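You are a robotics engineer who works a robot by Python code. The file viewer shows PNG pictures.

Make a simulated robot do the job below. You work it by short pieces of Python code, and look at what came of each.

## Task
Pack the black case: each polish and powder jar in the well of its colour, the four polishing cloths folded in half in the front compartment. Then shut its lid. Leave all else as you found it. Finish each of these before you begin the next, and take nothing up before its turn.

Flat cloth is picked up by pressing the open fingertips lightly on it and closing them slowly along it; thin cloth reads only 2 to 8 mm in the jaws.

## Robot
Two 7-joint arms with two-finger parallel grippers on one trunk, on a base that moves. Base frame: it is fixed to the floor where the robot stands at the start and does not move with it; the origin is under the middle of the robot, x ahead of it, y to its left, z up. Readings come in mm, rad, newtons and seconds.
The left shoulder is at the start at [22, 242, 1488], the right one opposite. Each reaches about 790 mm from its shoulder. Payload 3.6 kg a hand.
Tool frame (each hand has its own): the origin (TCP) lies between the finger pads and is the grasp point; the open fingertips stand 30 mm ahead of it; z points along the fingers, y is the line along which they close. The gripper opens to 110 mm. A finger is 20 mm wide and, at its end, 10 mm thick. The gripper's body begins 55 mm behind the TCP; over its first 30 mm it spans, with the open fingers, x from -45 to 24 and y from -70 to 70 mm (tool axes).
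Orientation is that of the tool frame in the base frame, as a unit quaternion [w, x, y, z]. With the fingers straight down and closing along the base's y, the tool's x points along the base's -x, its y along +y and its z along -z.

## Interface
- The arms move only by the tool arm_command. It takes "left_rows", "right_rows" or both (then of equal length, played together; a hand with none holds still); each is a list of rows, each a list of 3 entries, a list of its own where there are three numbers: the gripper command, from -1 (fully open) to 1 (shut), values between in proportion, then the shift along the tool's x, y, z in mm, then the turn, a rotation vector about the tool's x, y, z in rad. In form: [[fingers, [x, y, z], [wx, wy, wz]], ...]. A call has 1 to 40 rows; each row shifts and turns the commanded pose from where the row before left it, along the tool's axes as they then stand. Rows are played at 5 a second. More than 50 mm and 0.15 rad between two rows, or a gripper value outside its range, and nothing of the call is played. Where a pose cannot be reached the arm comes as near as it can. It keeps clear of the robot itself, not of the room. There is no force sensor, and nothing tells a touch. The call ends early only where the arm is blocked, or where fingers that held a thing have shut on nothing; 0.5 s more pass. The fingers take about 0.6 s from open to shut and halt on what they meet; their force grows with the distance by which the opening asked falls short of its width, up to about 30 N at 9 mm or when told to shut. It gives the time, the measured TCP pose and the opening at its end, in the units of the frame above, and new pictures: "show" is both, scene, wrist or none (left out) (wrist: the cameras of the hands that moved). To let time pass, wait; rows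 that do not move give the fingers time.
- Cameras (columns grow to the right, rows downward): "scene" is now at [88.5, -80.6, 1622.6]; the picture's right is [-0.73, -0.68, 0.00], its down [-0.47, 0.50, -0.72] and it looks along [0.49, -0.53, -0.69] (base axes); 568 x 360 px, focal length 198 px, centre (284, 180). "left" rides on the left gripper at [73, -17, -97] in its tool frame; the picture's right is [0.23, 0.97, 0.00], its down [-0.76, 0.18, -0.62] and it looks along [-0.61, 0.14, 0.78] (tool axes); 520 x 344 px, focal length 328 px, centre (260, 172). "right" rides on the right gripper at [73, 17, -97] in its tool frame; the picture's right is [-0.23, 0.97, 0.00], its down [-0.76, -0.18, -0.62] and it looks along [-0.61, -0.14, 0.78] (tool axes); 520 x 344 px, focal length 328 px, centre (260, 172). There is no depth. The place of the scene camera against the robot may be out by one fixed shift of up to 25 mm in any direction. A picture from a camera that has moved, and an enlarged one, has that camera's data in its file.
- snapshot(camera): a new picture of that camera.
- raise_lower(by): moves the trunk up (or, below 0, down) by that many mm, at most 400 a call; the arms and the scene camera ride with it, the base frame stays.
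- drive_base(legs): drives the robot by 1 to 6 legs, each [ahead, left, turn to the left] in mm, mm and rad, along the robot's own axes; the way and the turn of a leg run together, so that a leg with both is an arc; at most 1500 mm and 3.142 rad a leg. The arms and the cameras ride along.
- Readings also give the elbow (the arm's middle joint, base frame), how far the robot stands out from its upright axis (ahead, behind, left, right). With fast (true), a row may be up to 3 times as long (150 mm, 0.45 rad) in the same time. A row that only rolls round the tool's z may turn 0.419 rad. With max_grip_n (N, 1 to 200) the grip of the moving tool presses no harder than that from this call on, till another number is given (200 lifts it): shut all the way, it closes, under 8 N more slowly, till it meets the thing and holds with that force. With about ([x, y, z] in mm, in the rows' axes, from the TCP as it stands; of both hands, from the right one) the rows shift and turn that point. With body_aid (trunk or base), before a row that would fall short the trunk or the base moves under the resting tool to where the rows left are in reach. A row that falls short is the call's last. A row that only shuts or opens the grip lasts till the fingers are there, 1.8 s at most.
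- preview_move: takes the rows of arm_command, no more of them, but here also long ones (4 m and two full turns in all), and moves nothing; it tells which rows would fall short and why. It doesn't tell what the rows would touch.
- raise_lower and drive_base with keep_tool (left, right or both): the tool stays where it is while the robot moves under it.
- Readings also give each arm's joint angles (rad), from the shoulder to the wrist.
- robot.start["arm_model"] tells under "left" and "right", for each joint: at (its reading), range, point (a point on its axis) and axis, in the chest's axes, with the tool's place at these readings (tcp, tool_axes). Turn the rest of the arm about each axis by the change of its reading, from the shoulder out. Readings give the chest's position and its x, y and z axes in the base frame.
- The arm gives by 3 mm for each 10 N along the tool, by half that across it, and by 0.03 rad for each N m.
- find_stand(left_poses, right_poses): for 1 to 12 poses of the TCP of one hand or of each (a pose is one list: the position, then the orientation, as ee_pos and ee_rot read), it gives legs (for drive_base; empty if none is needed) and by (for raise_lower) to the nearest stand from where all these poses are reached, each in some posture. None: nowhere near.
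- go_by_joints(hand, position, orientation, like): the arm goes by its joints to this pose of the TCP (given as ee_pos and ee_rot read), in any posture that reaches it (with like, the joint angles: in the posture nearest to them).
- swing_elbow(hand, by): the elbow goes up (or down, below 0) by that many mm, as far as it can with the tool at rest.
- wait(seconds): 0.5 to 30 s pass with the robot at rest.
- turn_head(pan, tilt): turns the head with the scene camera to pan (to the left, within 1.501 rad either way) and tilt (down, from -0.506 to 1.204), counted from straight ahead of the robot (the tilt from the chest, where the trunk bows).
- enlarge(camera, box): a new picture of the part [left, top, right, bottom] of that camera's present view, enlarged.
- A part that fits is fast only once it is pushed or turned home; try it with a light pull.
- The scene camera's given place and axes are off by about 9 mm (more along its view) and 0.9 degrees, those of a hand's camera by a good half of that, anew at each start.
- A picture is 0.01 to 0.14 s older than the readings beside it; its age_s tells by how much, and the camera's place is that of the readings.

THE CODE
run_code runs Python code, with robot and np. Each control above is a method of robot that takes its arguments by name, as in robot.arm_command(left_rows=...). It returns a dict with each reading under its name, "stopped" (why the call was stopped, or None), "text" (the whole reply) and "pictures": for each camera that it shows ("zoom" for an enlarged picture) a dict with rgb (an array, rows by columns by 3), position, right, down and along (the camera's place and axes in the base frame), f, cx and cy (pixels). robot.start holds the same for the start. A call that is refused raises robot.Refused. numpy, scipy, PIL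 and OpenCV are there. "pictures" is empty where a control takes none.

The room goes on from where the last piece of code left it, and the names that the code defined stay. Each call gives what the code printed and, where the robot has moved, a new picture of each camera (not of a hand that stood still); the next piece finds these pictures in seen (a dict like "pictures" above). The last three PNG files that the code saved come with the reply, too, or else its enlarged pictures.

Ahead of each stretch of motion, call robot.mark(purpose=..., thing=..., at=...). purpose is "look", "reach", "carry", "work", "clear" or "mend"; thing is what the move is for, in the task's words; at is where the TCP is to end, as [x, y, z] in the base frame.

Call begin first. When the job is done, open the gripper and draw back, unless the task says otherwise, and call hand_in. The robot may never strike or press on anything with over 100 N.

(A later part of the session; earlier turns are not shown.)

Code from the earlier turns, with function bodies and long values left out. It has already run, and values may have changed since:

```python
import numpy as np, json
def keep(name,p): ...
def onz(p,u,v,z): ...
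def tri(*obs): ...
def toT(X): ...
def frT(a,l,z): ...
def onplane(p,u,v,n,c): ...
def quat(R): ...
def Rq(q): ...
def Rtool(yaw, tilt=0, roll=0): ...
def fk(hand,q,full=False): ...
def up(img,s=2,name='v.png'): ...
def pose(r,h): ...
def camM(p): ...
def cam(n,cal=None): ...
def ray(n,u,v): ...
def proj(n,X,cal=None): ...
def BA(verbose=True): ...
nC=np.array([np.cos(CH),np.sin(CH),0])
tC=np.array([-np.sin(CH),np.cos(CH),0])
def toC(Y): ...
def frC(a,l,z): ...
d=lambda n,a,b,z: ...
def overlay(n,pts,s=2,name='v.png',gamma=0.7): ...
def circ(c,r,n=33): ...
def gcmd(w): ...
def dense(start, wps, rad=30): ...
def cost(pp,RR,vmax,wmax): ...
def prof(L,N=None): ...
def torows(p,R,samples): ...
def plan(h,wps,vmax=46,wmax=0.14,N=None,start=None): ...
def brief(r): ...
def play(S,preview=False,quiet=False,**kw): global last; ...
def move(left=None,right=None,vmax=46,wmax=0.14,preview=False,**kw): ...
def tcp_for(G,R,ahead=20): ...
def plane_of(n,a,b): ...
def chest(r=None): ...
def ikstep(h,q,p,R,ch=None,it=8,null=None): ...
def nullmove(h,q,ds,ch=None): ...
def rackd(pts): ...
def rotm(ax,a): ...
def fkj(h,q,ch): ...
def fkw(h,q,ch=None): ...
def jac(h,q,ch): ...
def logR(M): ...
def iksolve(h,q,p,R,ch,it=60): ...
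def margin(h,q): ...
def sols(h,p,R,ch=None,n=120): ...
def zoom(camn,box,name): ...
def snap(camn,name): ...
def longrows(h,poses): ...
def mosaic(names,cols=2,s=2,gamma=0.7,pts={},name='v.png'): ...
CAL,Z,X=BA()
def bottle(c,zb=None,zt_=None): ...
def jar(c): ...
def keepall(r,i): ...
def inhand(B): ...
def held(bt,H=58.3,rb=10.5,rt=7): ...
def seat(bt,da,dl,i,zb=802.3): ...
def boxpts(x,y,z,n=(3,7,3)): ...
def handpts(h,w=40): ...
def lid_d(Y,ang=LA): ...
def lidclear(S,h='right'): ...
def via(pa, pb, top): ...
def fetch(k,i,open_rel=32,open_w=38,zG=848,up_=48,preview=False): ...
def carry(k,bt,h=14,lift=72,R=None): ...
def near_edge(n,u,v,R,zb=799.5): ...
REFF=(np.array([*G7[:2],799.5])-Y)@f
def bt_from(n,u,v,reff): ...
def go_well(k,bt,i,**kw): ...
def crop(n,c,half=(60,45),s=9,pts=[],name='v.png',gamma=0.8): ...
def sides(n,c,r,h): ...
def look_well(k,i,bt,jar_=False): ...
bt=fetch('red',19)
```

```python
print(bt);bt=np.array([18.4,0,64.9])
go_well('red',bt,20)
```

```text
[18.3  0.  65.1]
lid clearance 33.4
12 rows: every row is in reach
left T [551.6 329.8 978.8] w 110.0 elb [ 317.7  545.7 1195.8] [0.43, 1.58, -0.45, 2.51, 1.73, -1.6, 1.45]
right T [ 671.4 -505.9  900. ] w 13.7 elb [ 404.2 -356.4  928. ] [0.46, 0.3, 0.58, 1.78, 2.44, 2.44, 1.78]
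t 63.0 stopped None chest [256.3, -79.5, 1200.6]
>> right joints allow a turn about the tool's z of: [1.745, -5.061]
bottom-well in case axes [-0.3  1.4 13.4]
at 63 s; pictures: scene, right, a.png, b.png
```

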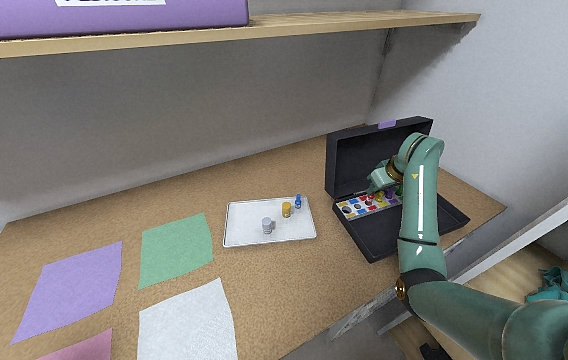

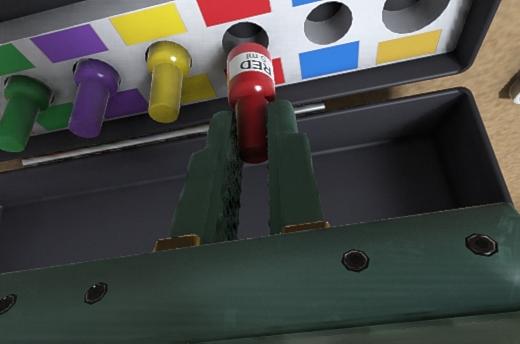

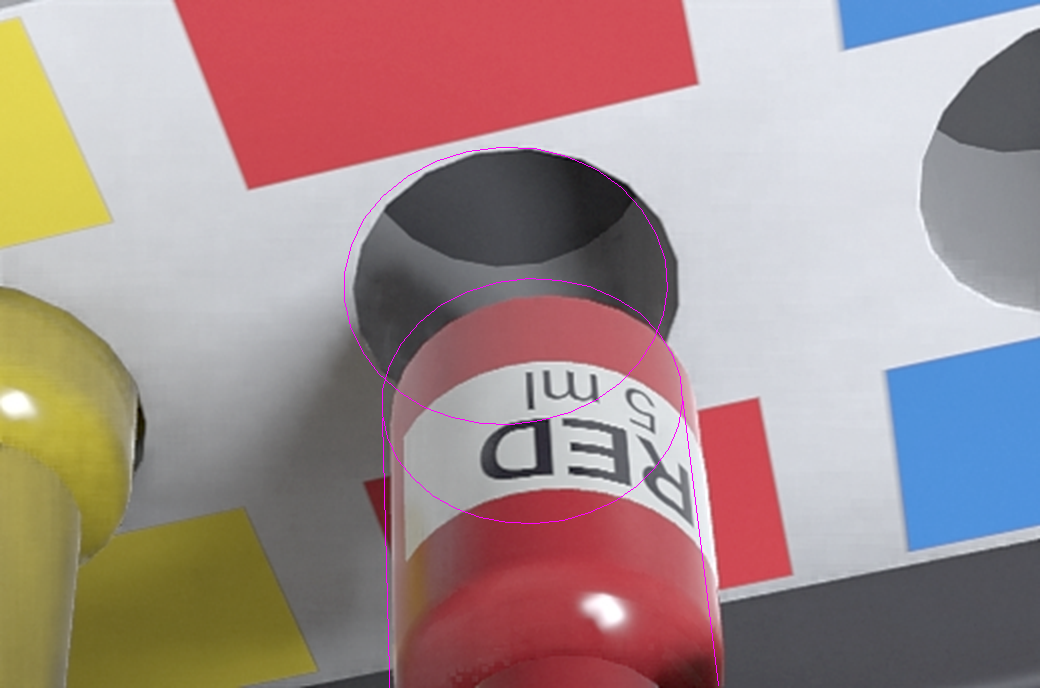

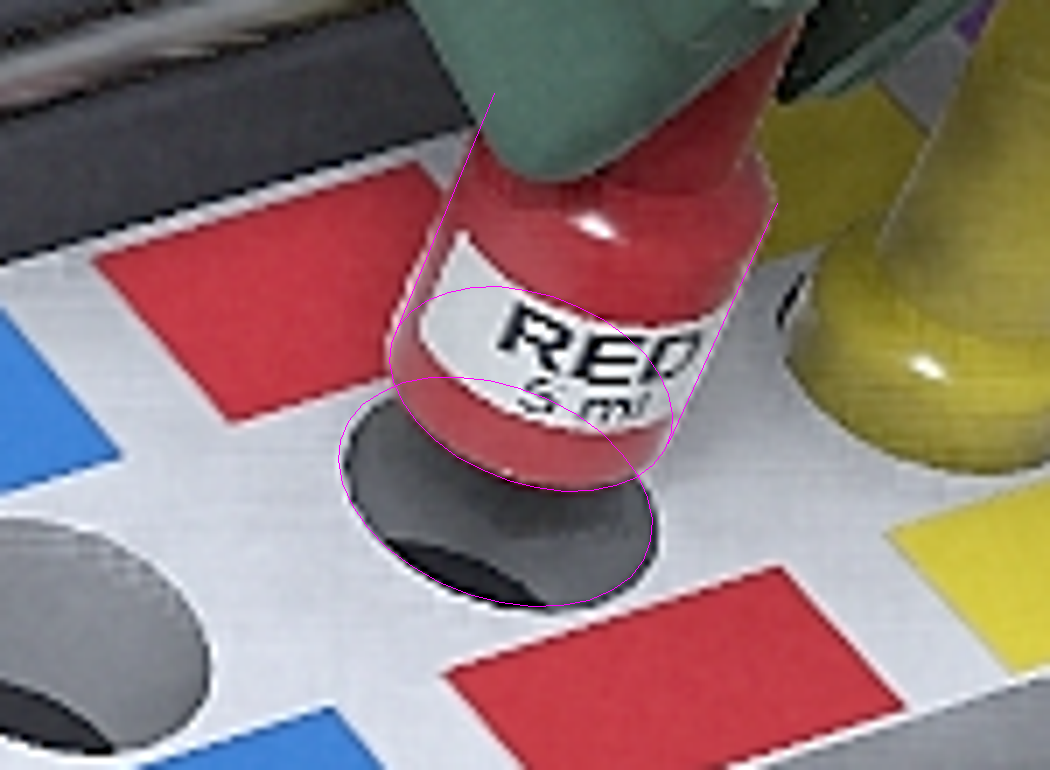

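```python
seat(bt,-0.7,-1.6,21,zb=801.3);look_well('red',21,bt)
```

```text
left T [551.6 329.8 978.8] w 110.0 elb [ 317.7  545.7 1195.8] [0.43, 1.58, -0.45, 2.51, 1.74, -1.6, 1.45]
right T [ 670.4 -507.5  868.5] w 13.7 elb [ 403.4 -335.7  920. ] [0.46, 0.22, 0.64, 1.74, 2.48, 2.3, 1.8]
t 64.5 stopped None chest [256.4, -79.6, 1200.5]
>> right joints allow a turn about the tool's z of: [1.745, -5.061]
short by [-0.1 -0.1 -0.1]
bottom-well in case axes [ -1.2  -0.3 -18.1]
at 64 s; pictures: scene, right, a.png, b.png
```

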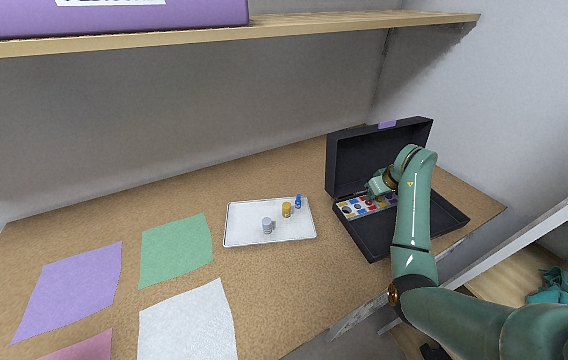

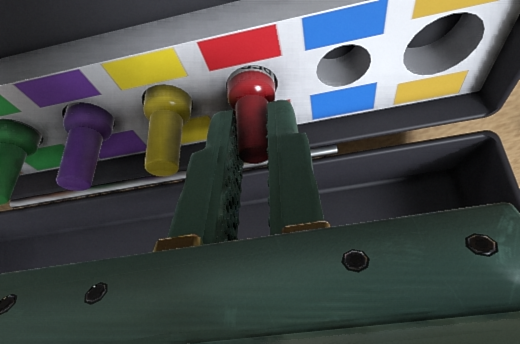

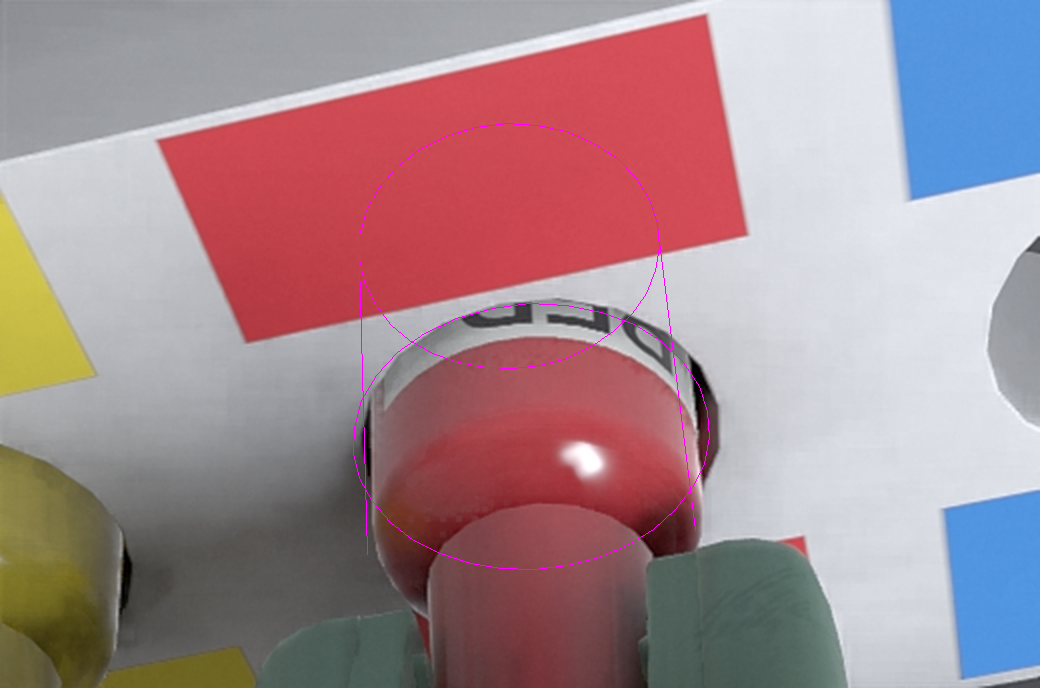

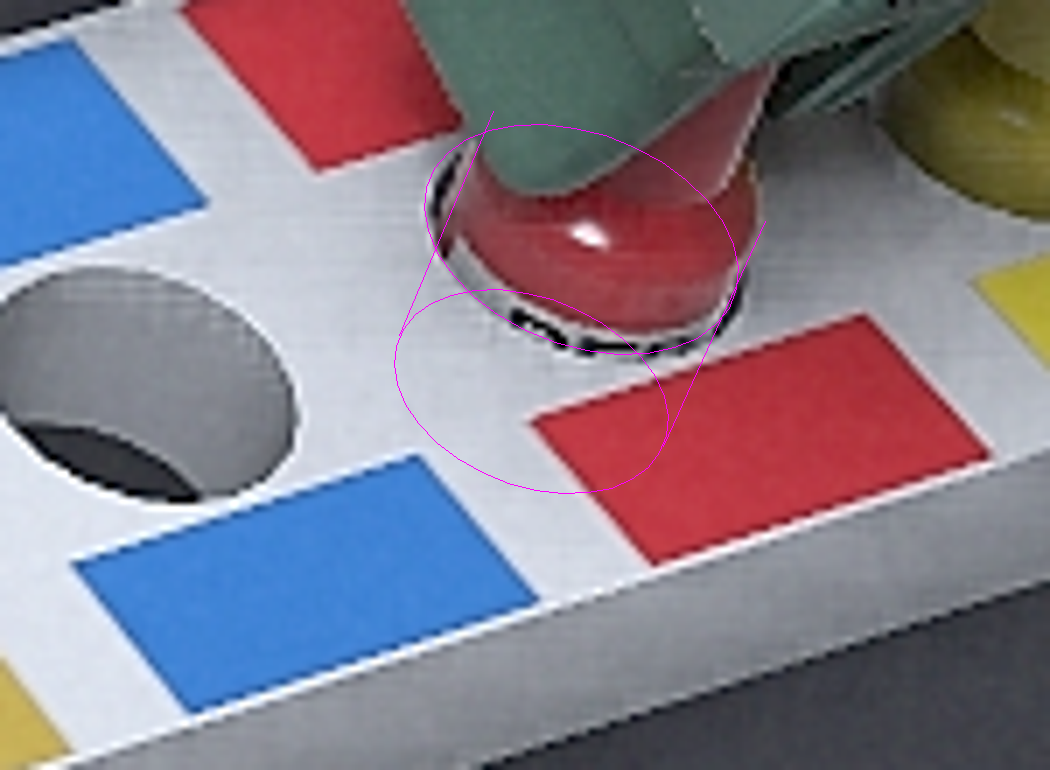

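```python
def via(pa,pb,top):
    ca,cb=toC(pa),toC(pb);s=(265-ca[1])/(cb[1]-ca[1])
    if 0<s<1 and ca[0]+s*(cb[0]-ca[0])>2: return frC(-8,272,top)
print(toC(X['blue']),toC(X['gold']),toC(X['silver']))
WOFF=[-0.6,0.7]
bt=fetch('blue',22,open_w=32)
```

```text
[ 82.6 286.6 857.8] [ 62.9 335.6 849.9] [ 25.1 411.6 849.9]
lid clearance 31.2
10 rows: every row is in reach
left T [551.7 330.  978.7] w 110.0 elb [ 317.7  545.7 1195.8] [0.43, 1.58, -0.45, 2.51, 1.73, -1.6, 1.45]
right T [ 775.4 -293.9  867.2] w 13.7 elb [ 450.2 -228.2  932.9] [0.6, -0.09, 0.21, 1.64, 2.26, 2.14, 2.28]
t 69.1 stopped None chest [256.3, -79.4, 1201.1]
>> right joints allow a turn about the tool's z of: [0.873, -5.76]
off [-0.2 -0.4  0.4]
at 69 s; pictures: scene, right, a.png, b.png
```

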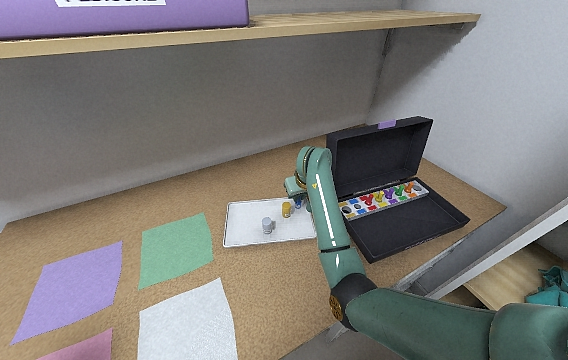

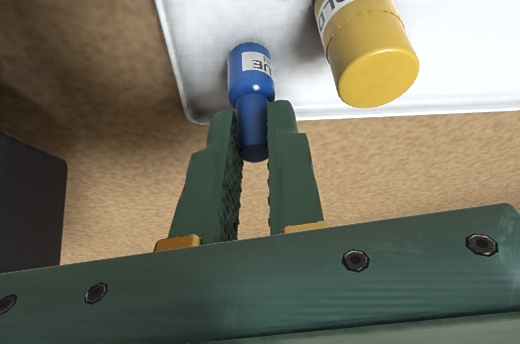

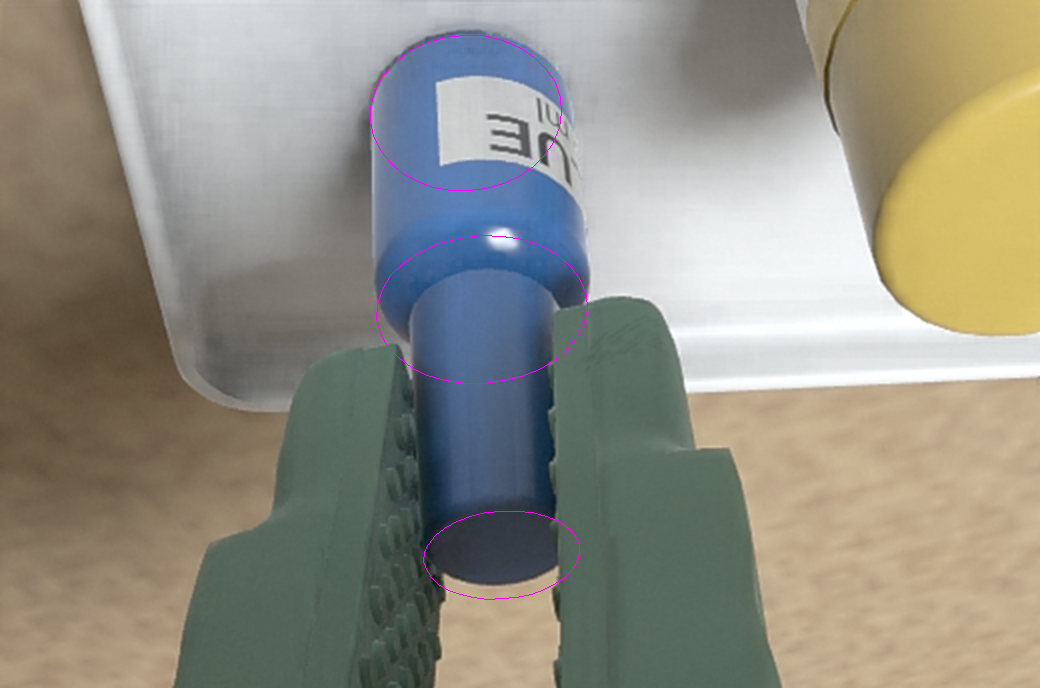

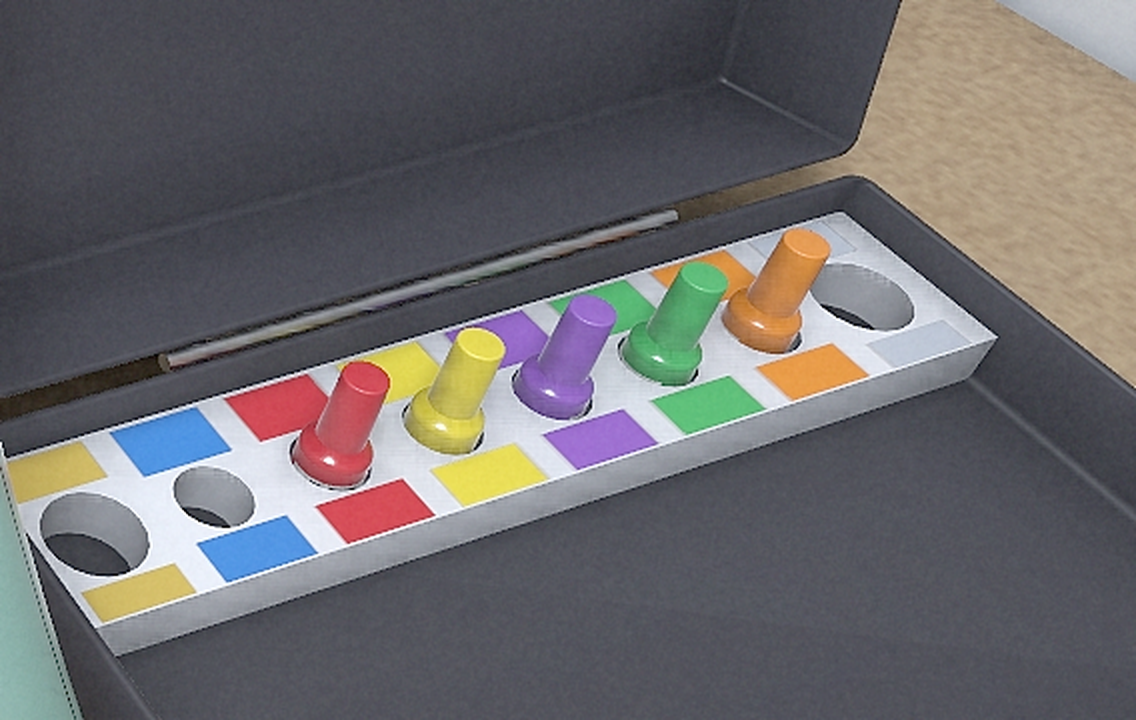

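```python
print(bt);bt=bt_from('r22a',235,15.5,REFF);print(bt)
go_well('blue',bt,23)
```

```text
[16.7  0.  66. ]
[18.2  0.  65.4]
lid clearance 31.1
9 rows: every row is in reach
left T [551.7 329.9 978.8] w 110.0 elb [ 317.7  545.7 1195.8] [0.43, 1.58, -0.45, 2.51, 1.74, -1.6, 1.45]
right T [ 674.6 -463.3  902.2] w 13.7 elb [ 401.  -337.6  920.1] [0.44, 0.24, 0.5, 1.88, 2.36, 2.51, 1.83]
t 71.4 stopped None chest [256.4, -79.5, 1200.5]
>> right joints allow a turn about the tool's z of: [1.745, -5.236]
bottom-well in case axes [-1.6  1.2 15.2]
at 71 s; pictures: scene, right, a.png, b.png
```

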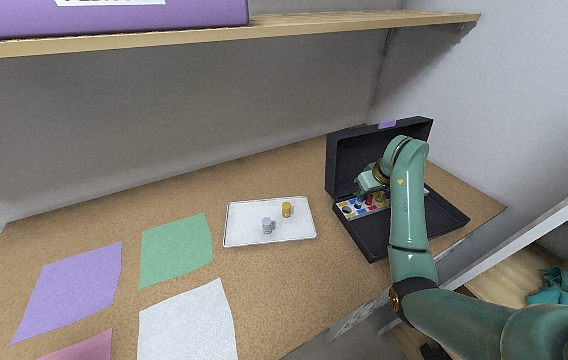

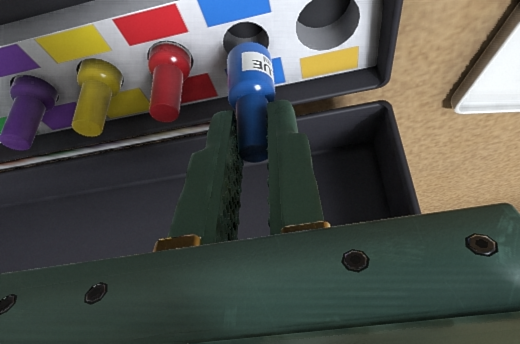

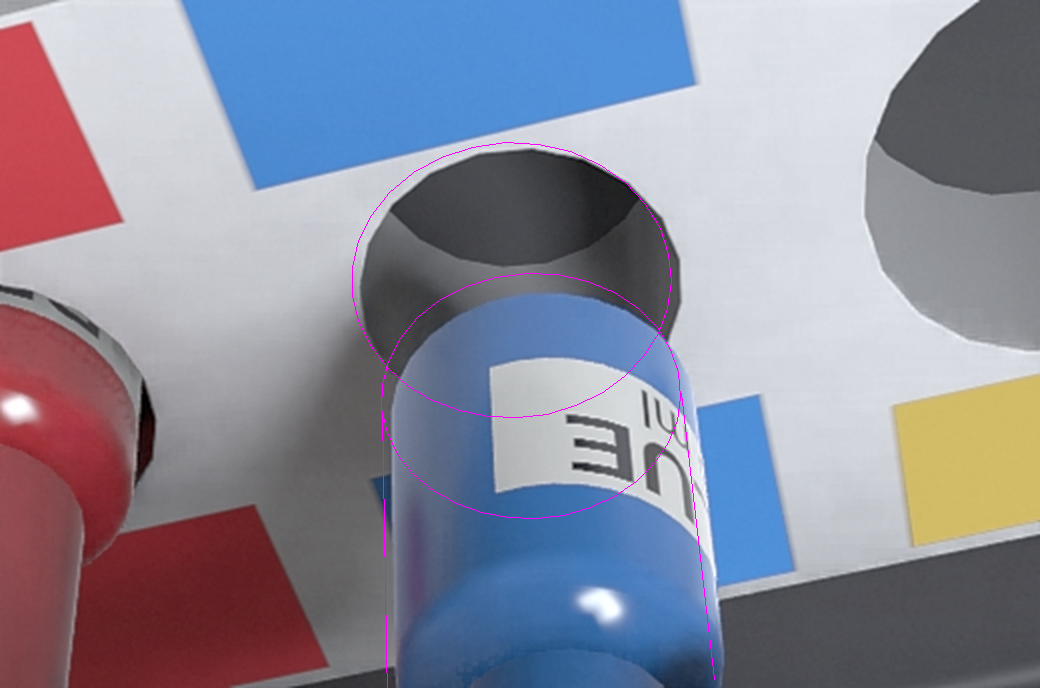

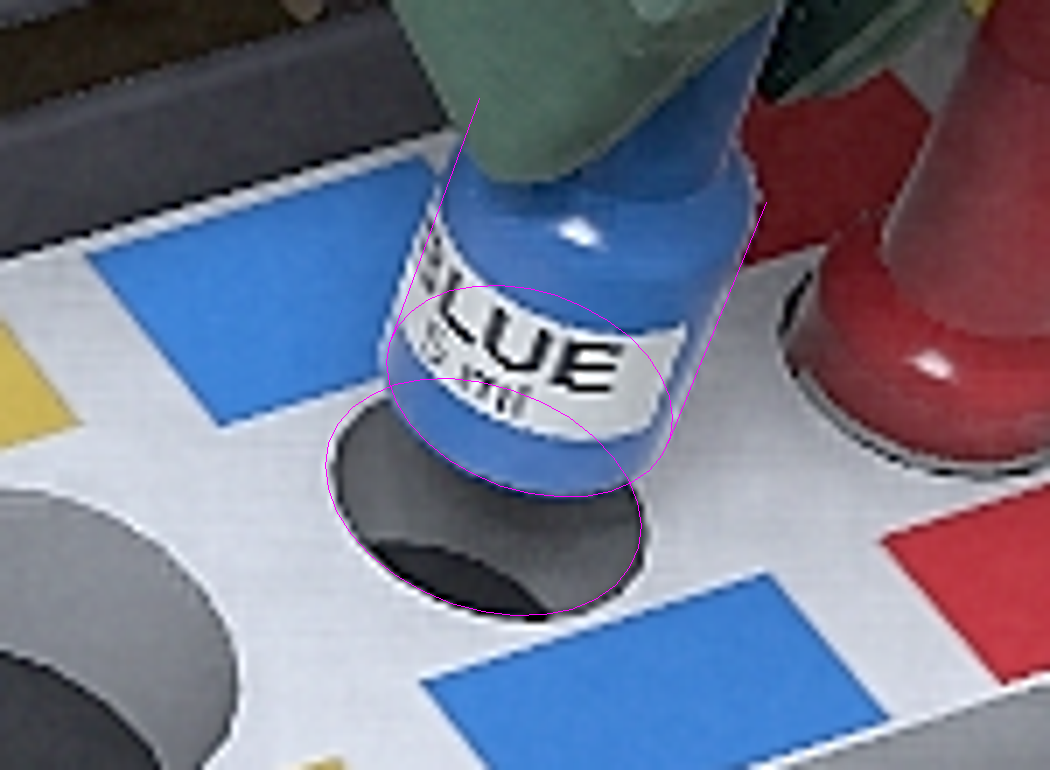

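```python
seat(bt,0.5,-1.3,24,zb=801.3);look_well('blue',24,bt)
zoom('right',[300,0,470,150],'r24b');overlay('r24b',[],name='c.png',gamma=0.5)
```

```text
left T [551.6 329.7 978.8] w 110.0 elb [ 317.7  545.7 1195.8] [0.43, 1.58, -0.45, 2.51, 1.74, -1.6, 1.45]
right T [ 675.2 -465.4  868.6] w 13.7 elb [ 402.1 -308.   912.8] [0.44, 0.14, 0.58, 1.83, 2.38, 2.34, 1.83]
t 73.2 stopped None chest [256.4, -79.6, 1200.5]
>> right joints allow a turn about the tool's z of: [1.745, -5.236]
short by [ 0.3 -0.7 -0.4]
bottom-well in case axes [ -0.9  -0.7 -18.5]
at 73 s; pictures: scene, right, a.png, b.png, c.png
```

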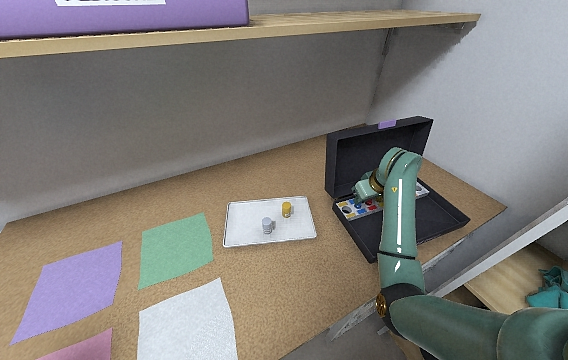

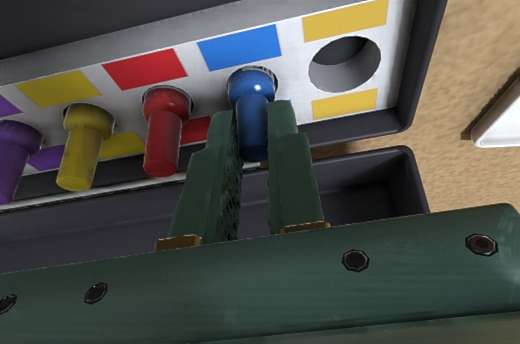

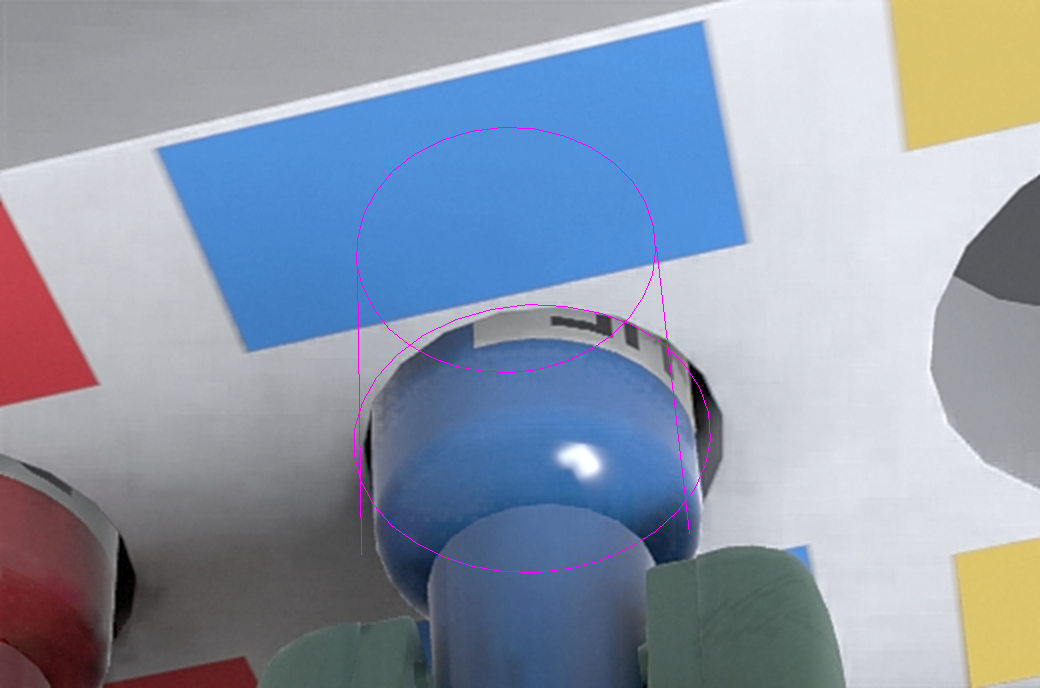

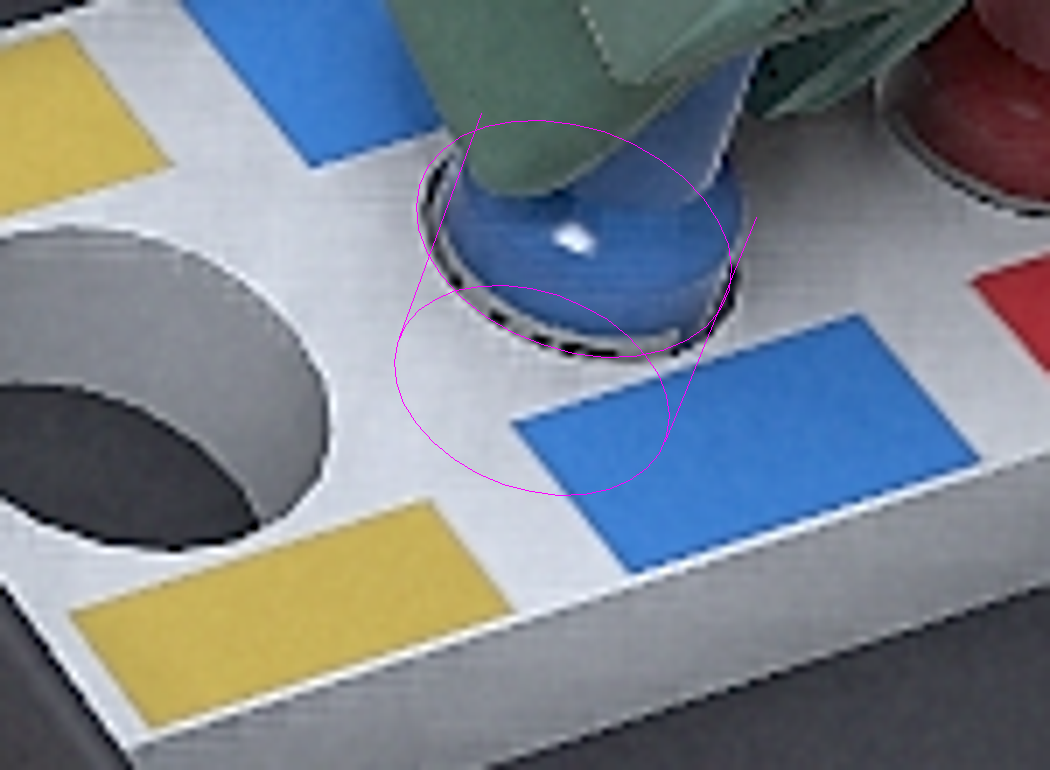

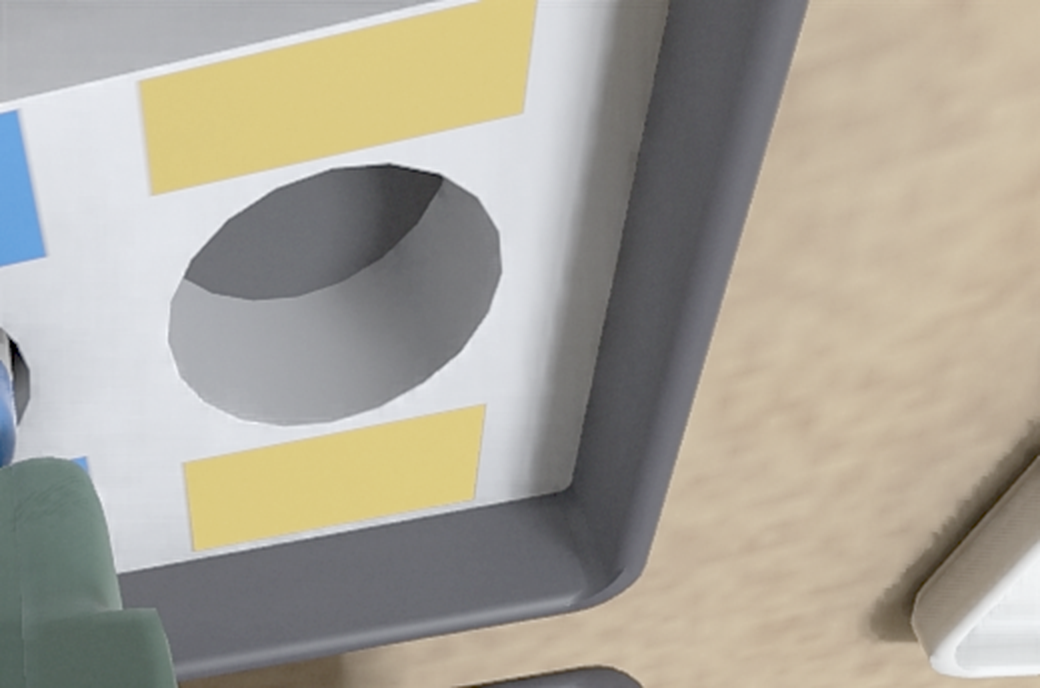

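```python
c1=onz('r24b',286,244,819.3);print('inner corner',toC(c1),'gold',toC(X['w_gold']))
print('wall top inner (side)',toC(onplane('r24b',361,75,tC,onz('r24b',320,75,819.3)@tC)), toC(onz('r24b',320,75,819.3)))
print('wall top inner (back)',toC(onplane('r24b',200,316,nC,onz('r24b',190,262,819.3)@nC)))
for z in (830,833,836): print(z,toC(onz('r24b',383,75,z)))
print(toC(onz('r11',155,112,819.3)),toC(X['w_silver']))
```

```text
inner corner [ 36.5 176.5 819.3] gold [  1.3 148.1 819.3]
wall top inner (side) [-20.1 176.1 834. ] [ -9.3 176.1 819.3]
wall top inner (back) [ 36.6 153.6 835. ]
830 [-15.7 181.8 830. ]
833 [-18.3 180.2 833. ]
836 [-20.9 178.6 836. ]
[  35.3 -175.4  819.3] [   1.  -148.6  819.3]
at 73 s; pictures: none, as the robot has not moved
```

```python
bt=fetch('silver',25,open_w=52,zG=847.5)
```

```text
lid clearance 32.5
11 rows: every row is in reach
left T [551.6 329.9 978.7] w 110.0 elb [ 317.7  545.7 1195.8] [0.43, 1.58, -0.45, 2.51, 1.73, -1.6, 1.45]
right T [ 731.8 -164.1  867.4] w 27.7 elb [ 408.3 -193.9  916. ] [0.45, -0.17, -0.13, 1.81, 2.17, 2.23, 2.43]
t 78.0 stopped None chest [256.2, -79.3, 1201.0]
>> right joints allow a turn about the tool's z of: [0.0, -6.109]
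off [ 0.2 -0.2  1.1]
at 78 s; pictures: scene, right, a.png, b.png
```

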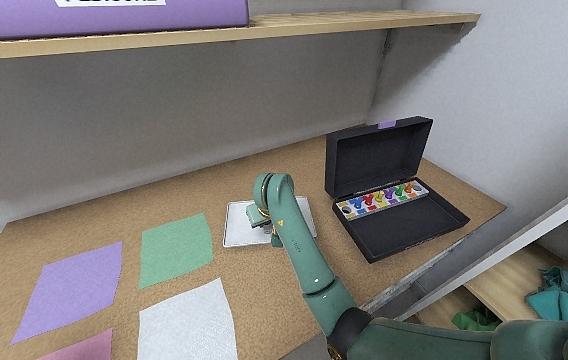

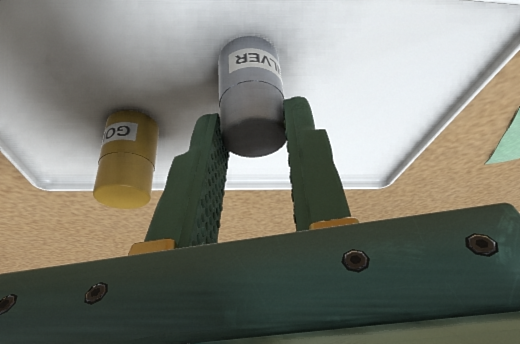

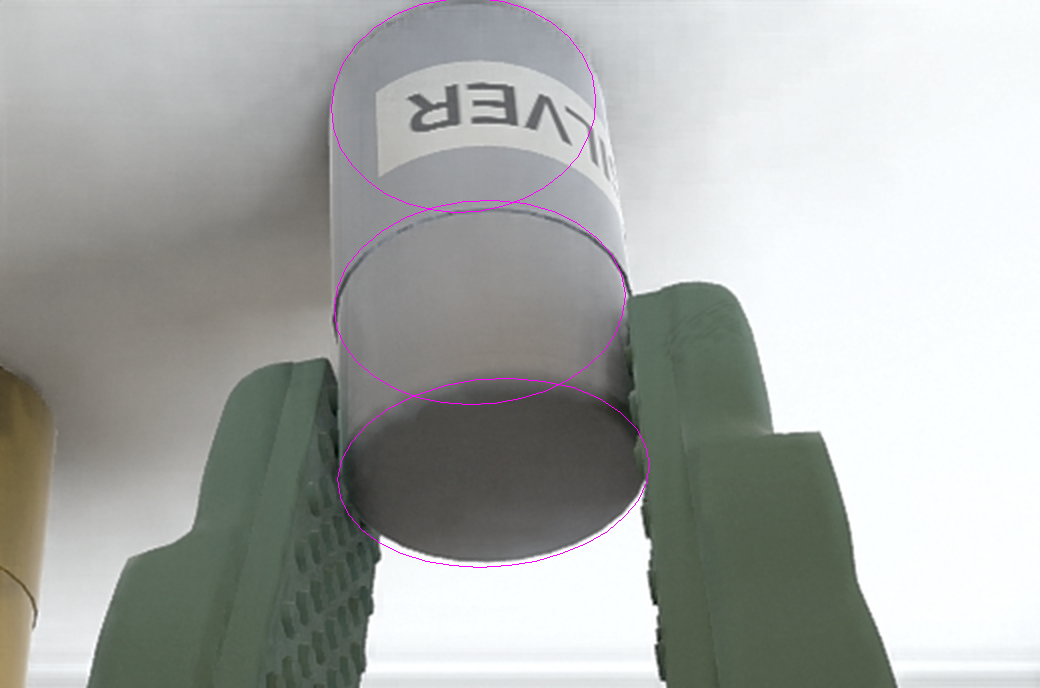

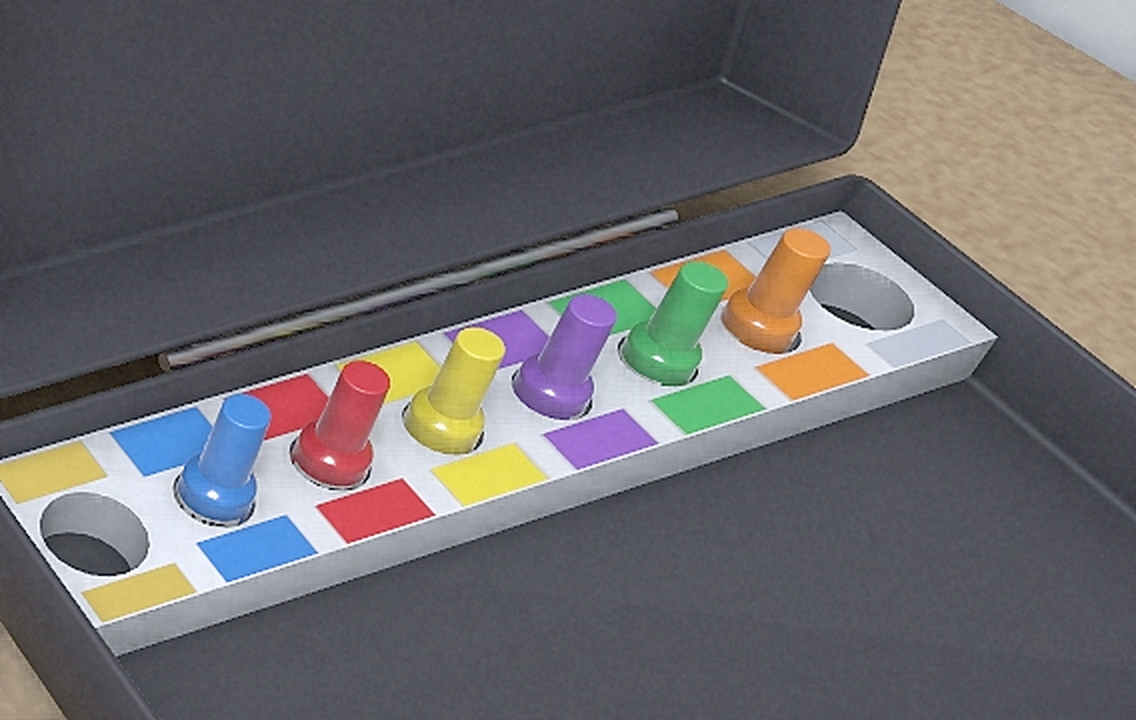

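```python
print(bt);bt=bt_from('r25a',236,1.5,REFF+3.6);print(bt)
WOFF=[0.0,1.3]
go_well('silver',bt,26,lift=82)
```

```text
[17.4  0.  66. ]
[18.   0.  65.8]
lid clearance 34.1
17 rows: every row is in reach
left T [551.6 329.7 978.8] w 110.0 elb [ 317.7  545.7 1195.8] [0.43, 1.58, -0.45, 2.51, 1.74, -1.6, 1.45]
right T [ 647.8 -716.6  902. ] w 27.7 elb [ 458.1 -453.2 1032.9] [0.87, 0.63, 0.95, 0.96, 2.45, 2.02, 1.48]
t 81.9 stopped None chest [256.5, -79.7, 1200.3]
>> right joints allow a turn about the tool's z of: [1.745, -4.712]
bottom-well in case axes [-0.7  0.8 14.7]
at 82 s; pictures: scene, right, a.png, b.png
```

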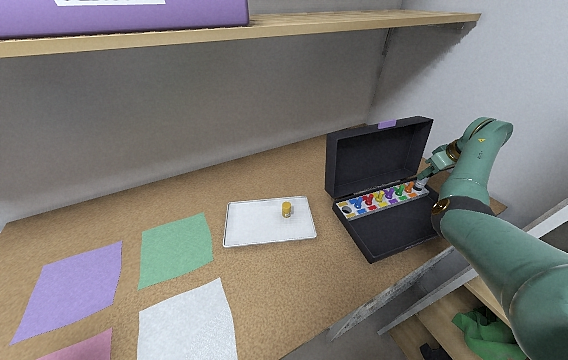

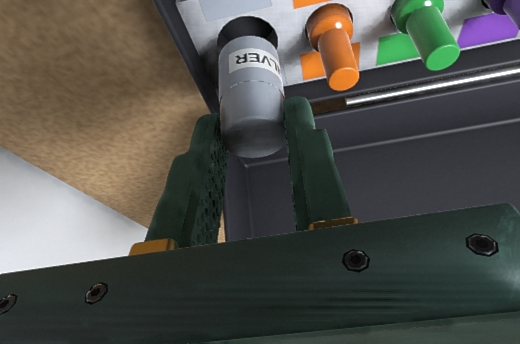

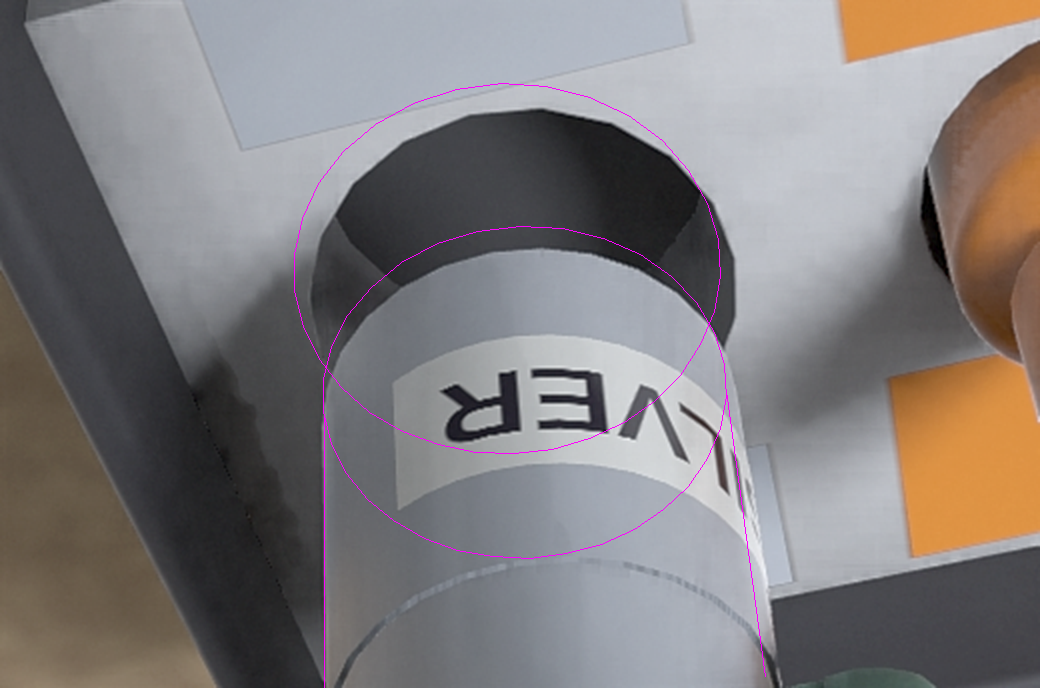

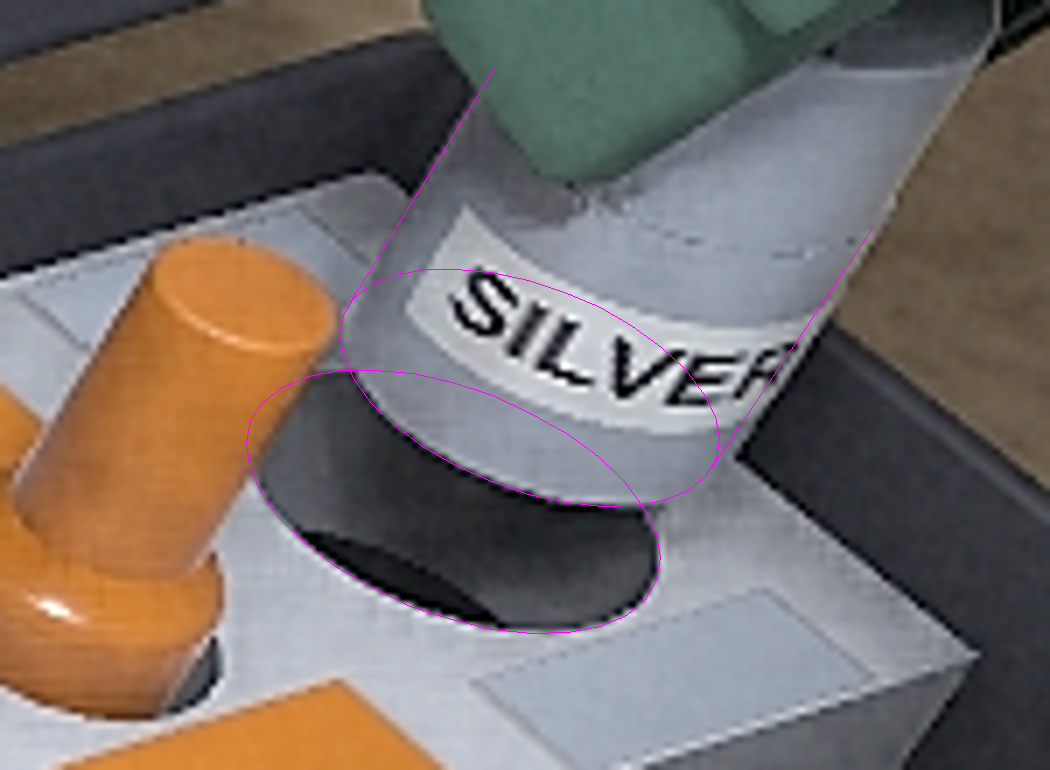

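```python
seat(bt,0.8,-0.3,27,zb=801.5);look_well('silver',27,bt,True)
```

```text
left T [551.6 329.7 978.8] w 110.0 elb [ 317.7  545.7 1195.8] [0.43, 1.58, -0.45, 2.51, 1.74, -1.6, 1.45]
right T [ 648.9 -717.5  869.6] w 27.7 elb [ 459.5 -449.7 1030.1] [0.88, 0.61, 1.02, 0.87, 2.47, 1.88, 1.51]
t 83.5 stopped None chest [256.6, -79.7, 1200.3]
>> right joints allow a turn about the tool's z of: [1.745, -4.712]
short by [ 0.4 -0.5  0.1]
bottom-well in case axes [  0.5  -0.  -17.7]
at 83 s; pictures: scene, right, a.png, b.png
```

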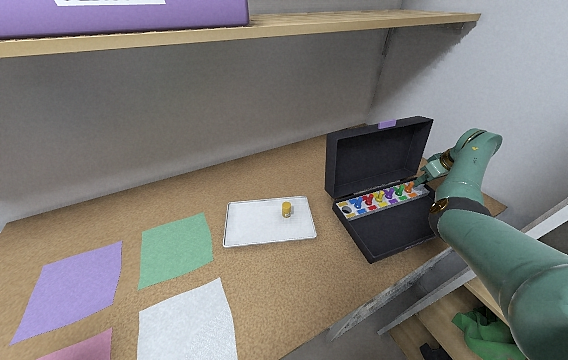

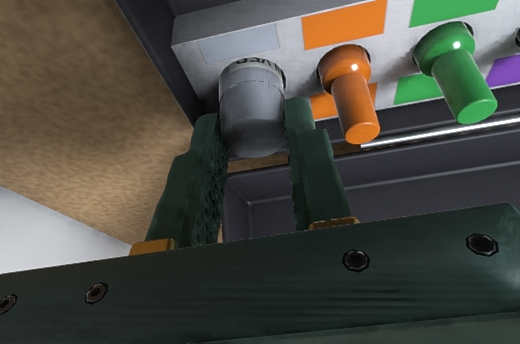

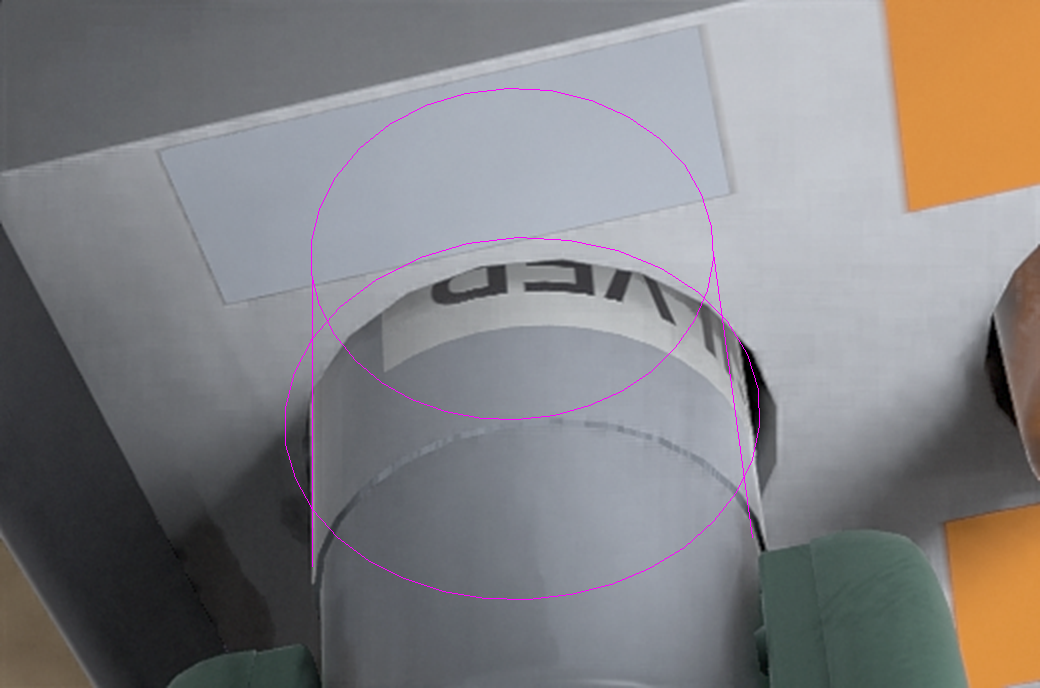

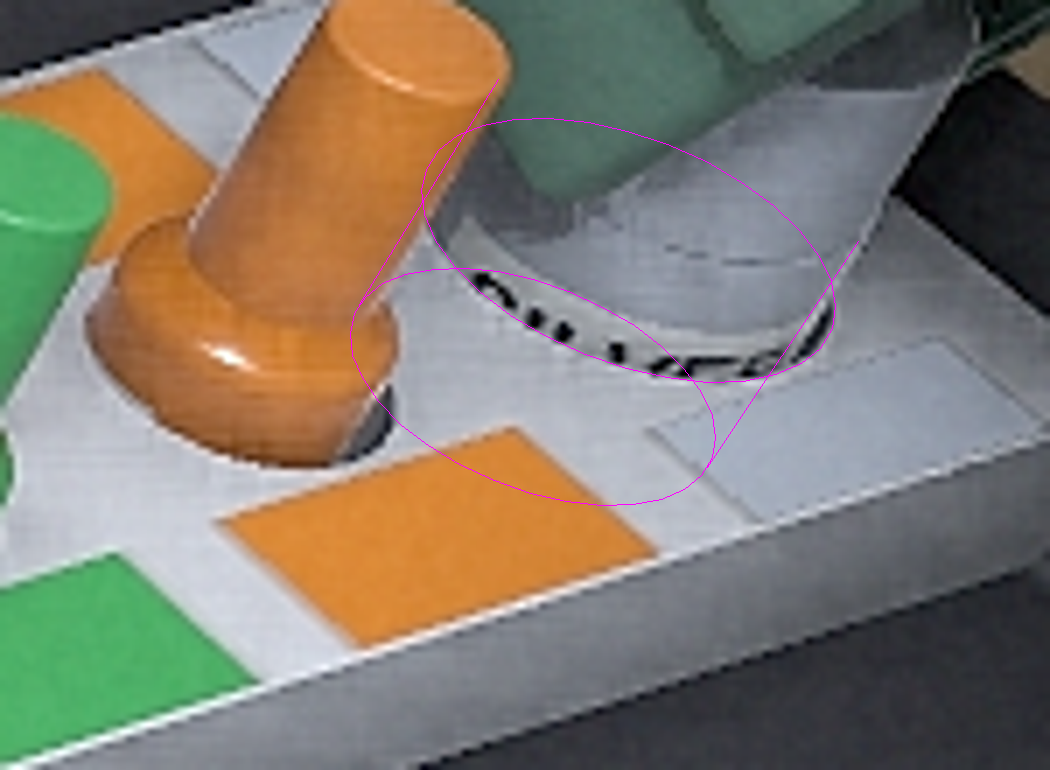

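```python
bt=fetch('gold',28,open_rel=38,open_w=52,zG=847.5,up_=58)
```

```text
lid clearance 32.2
15 rows: every row is in reach
left T [551.8 329.8 978.4] w 110.0 elb [ 318.5  546.3 1196. ] [0.43, 1.58, -0.45, 2.51, 1.73, -1.6, 1.45]
right T [ 762.  -241.8  867.1] w 27.7 elb [ 436.2 -196.9  927.9] [0.55, -0.18, 0.12, 1.71, 2.16, 2.17, 2.33]
t 88.9 stopped None chest [256.6, -79.4, 1200.4]
>> right joints allow a turn about the tool's z of: [0.175, -5.934]
off [0.8 0.8 0.8]
at 89 s; pictures: scene, right, a.png, b.png
```

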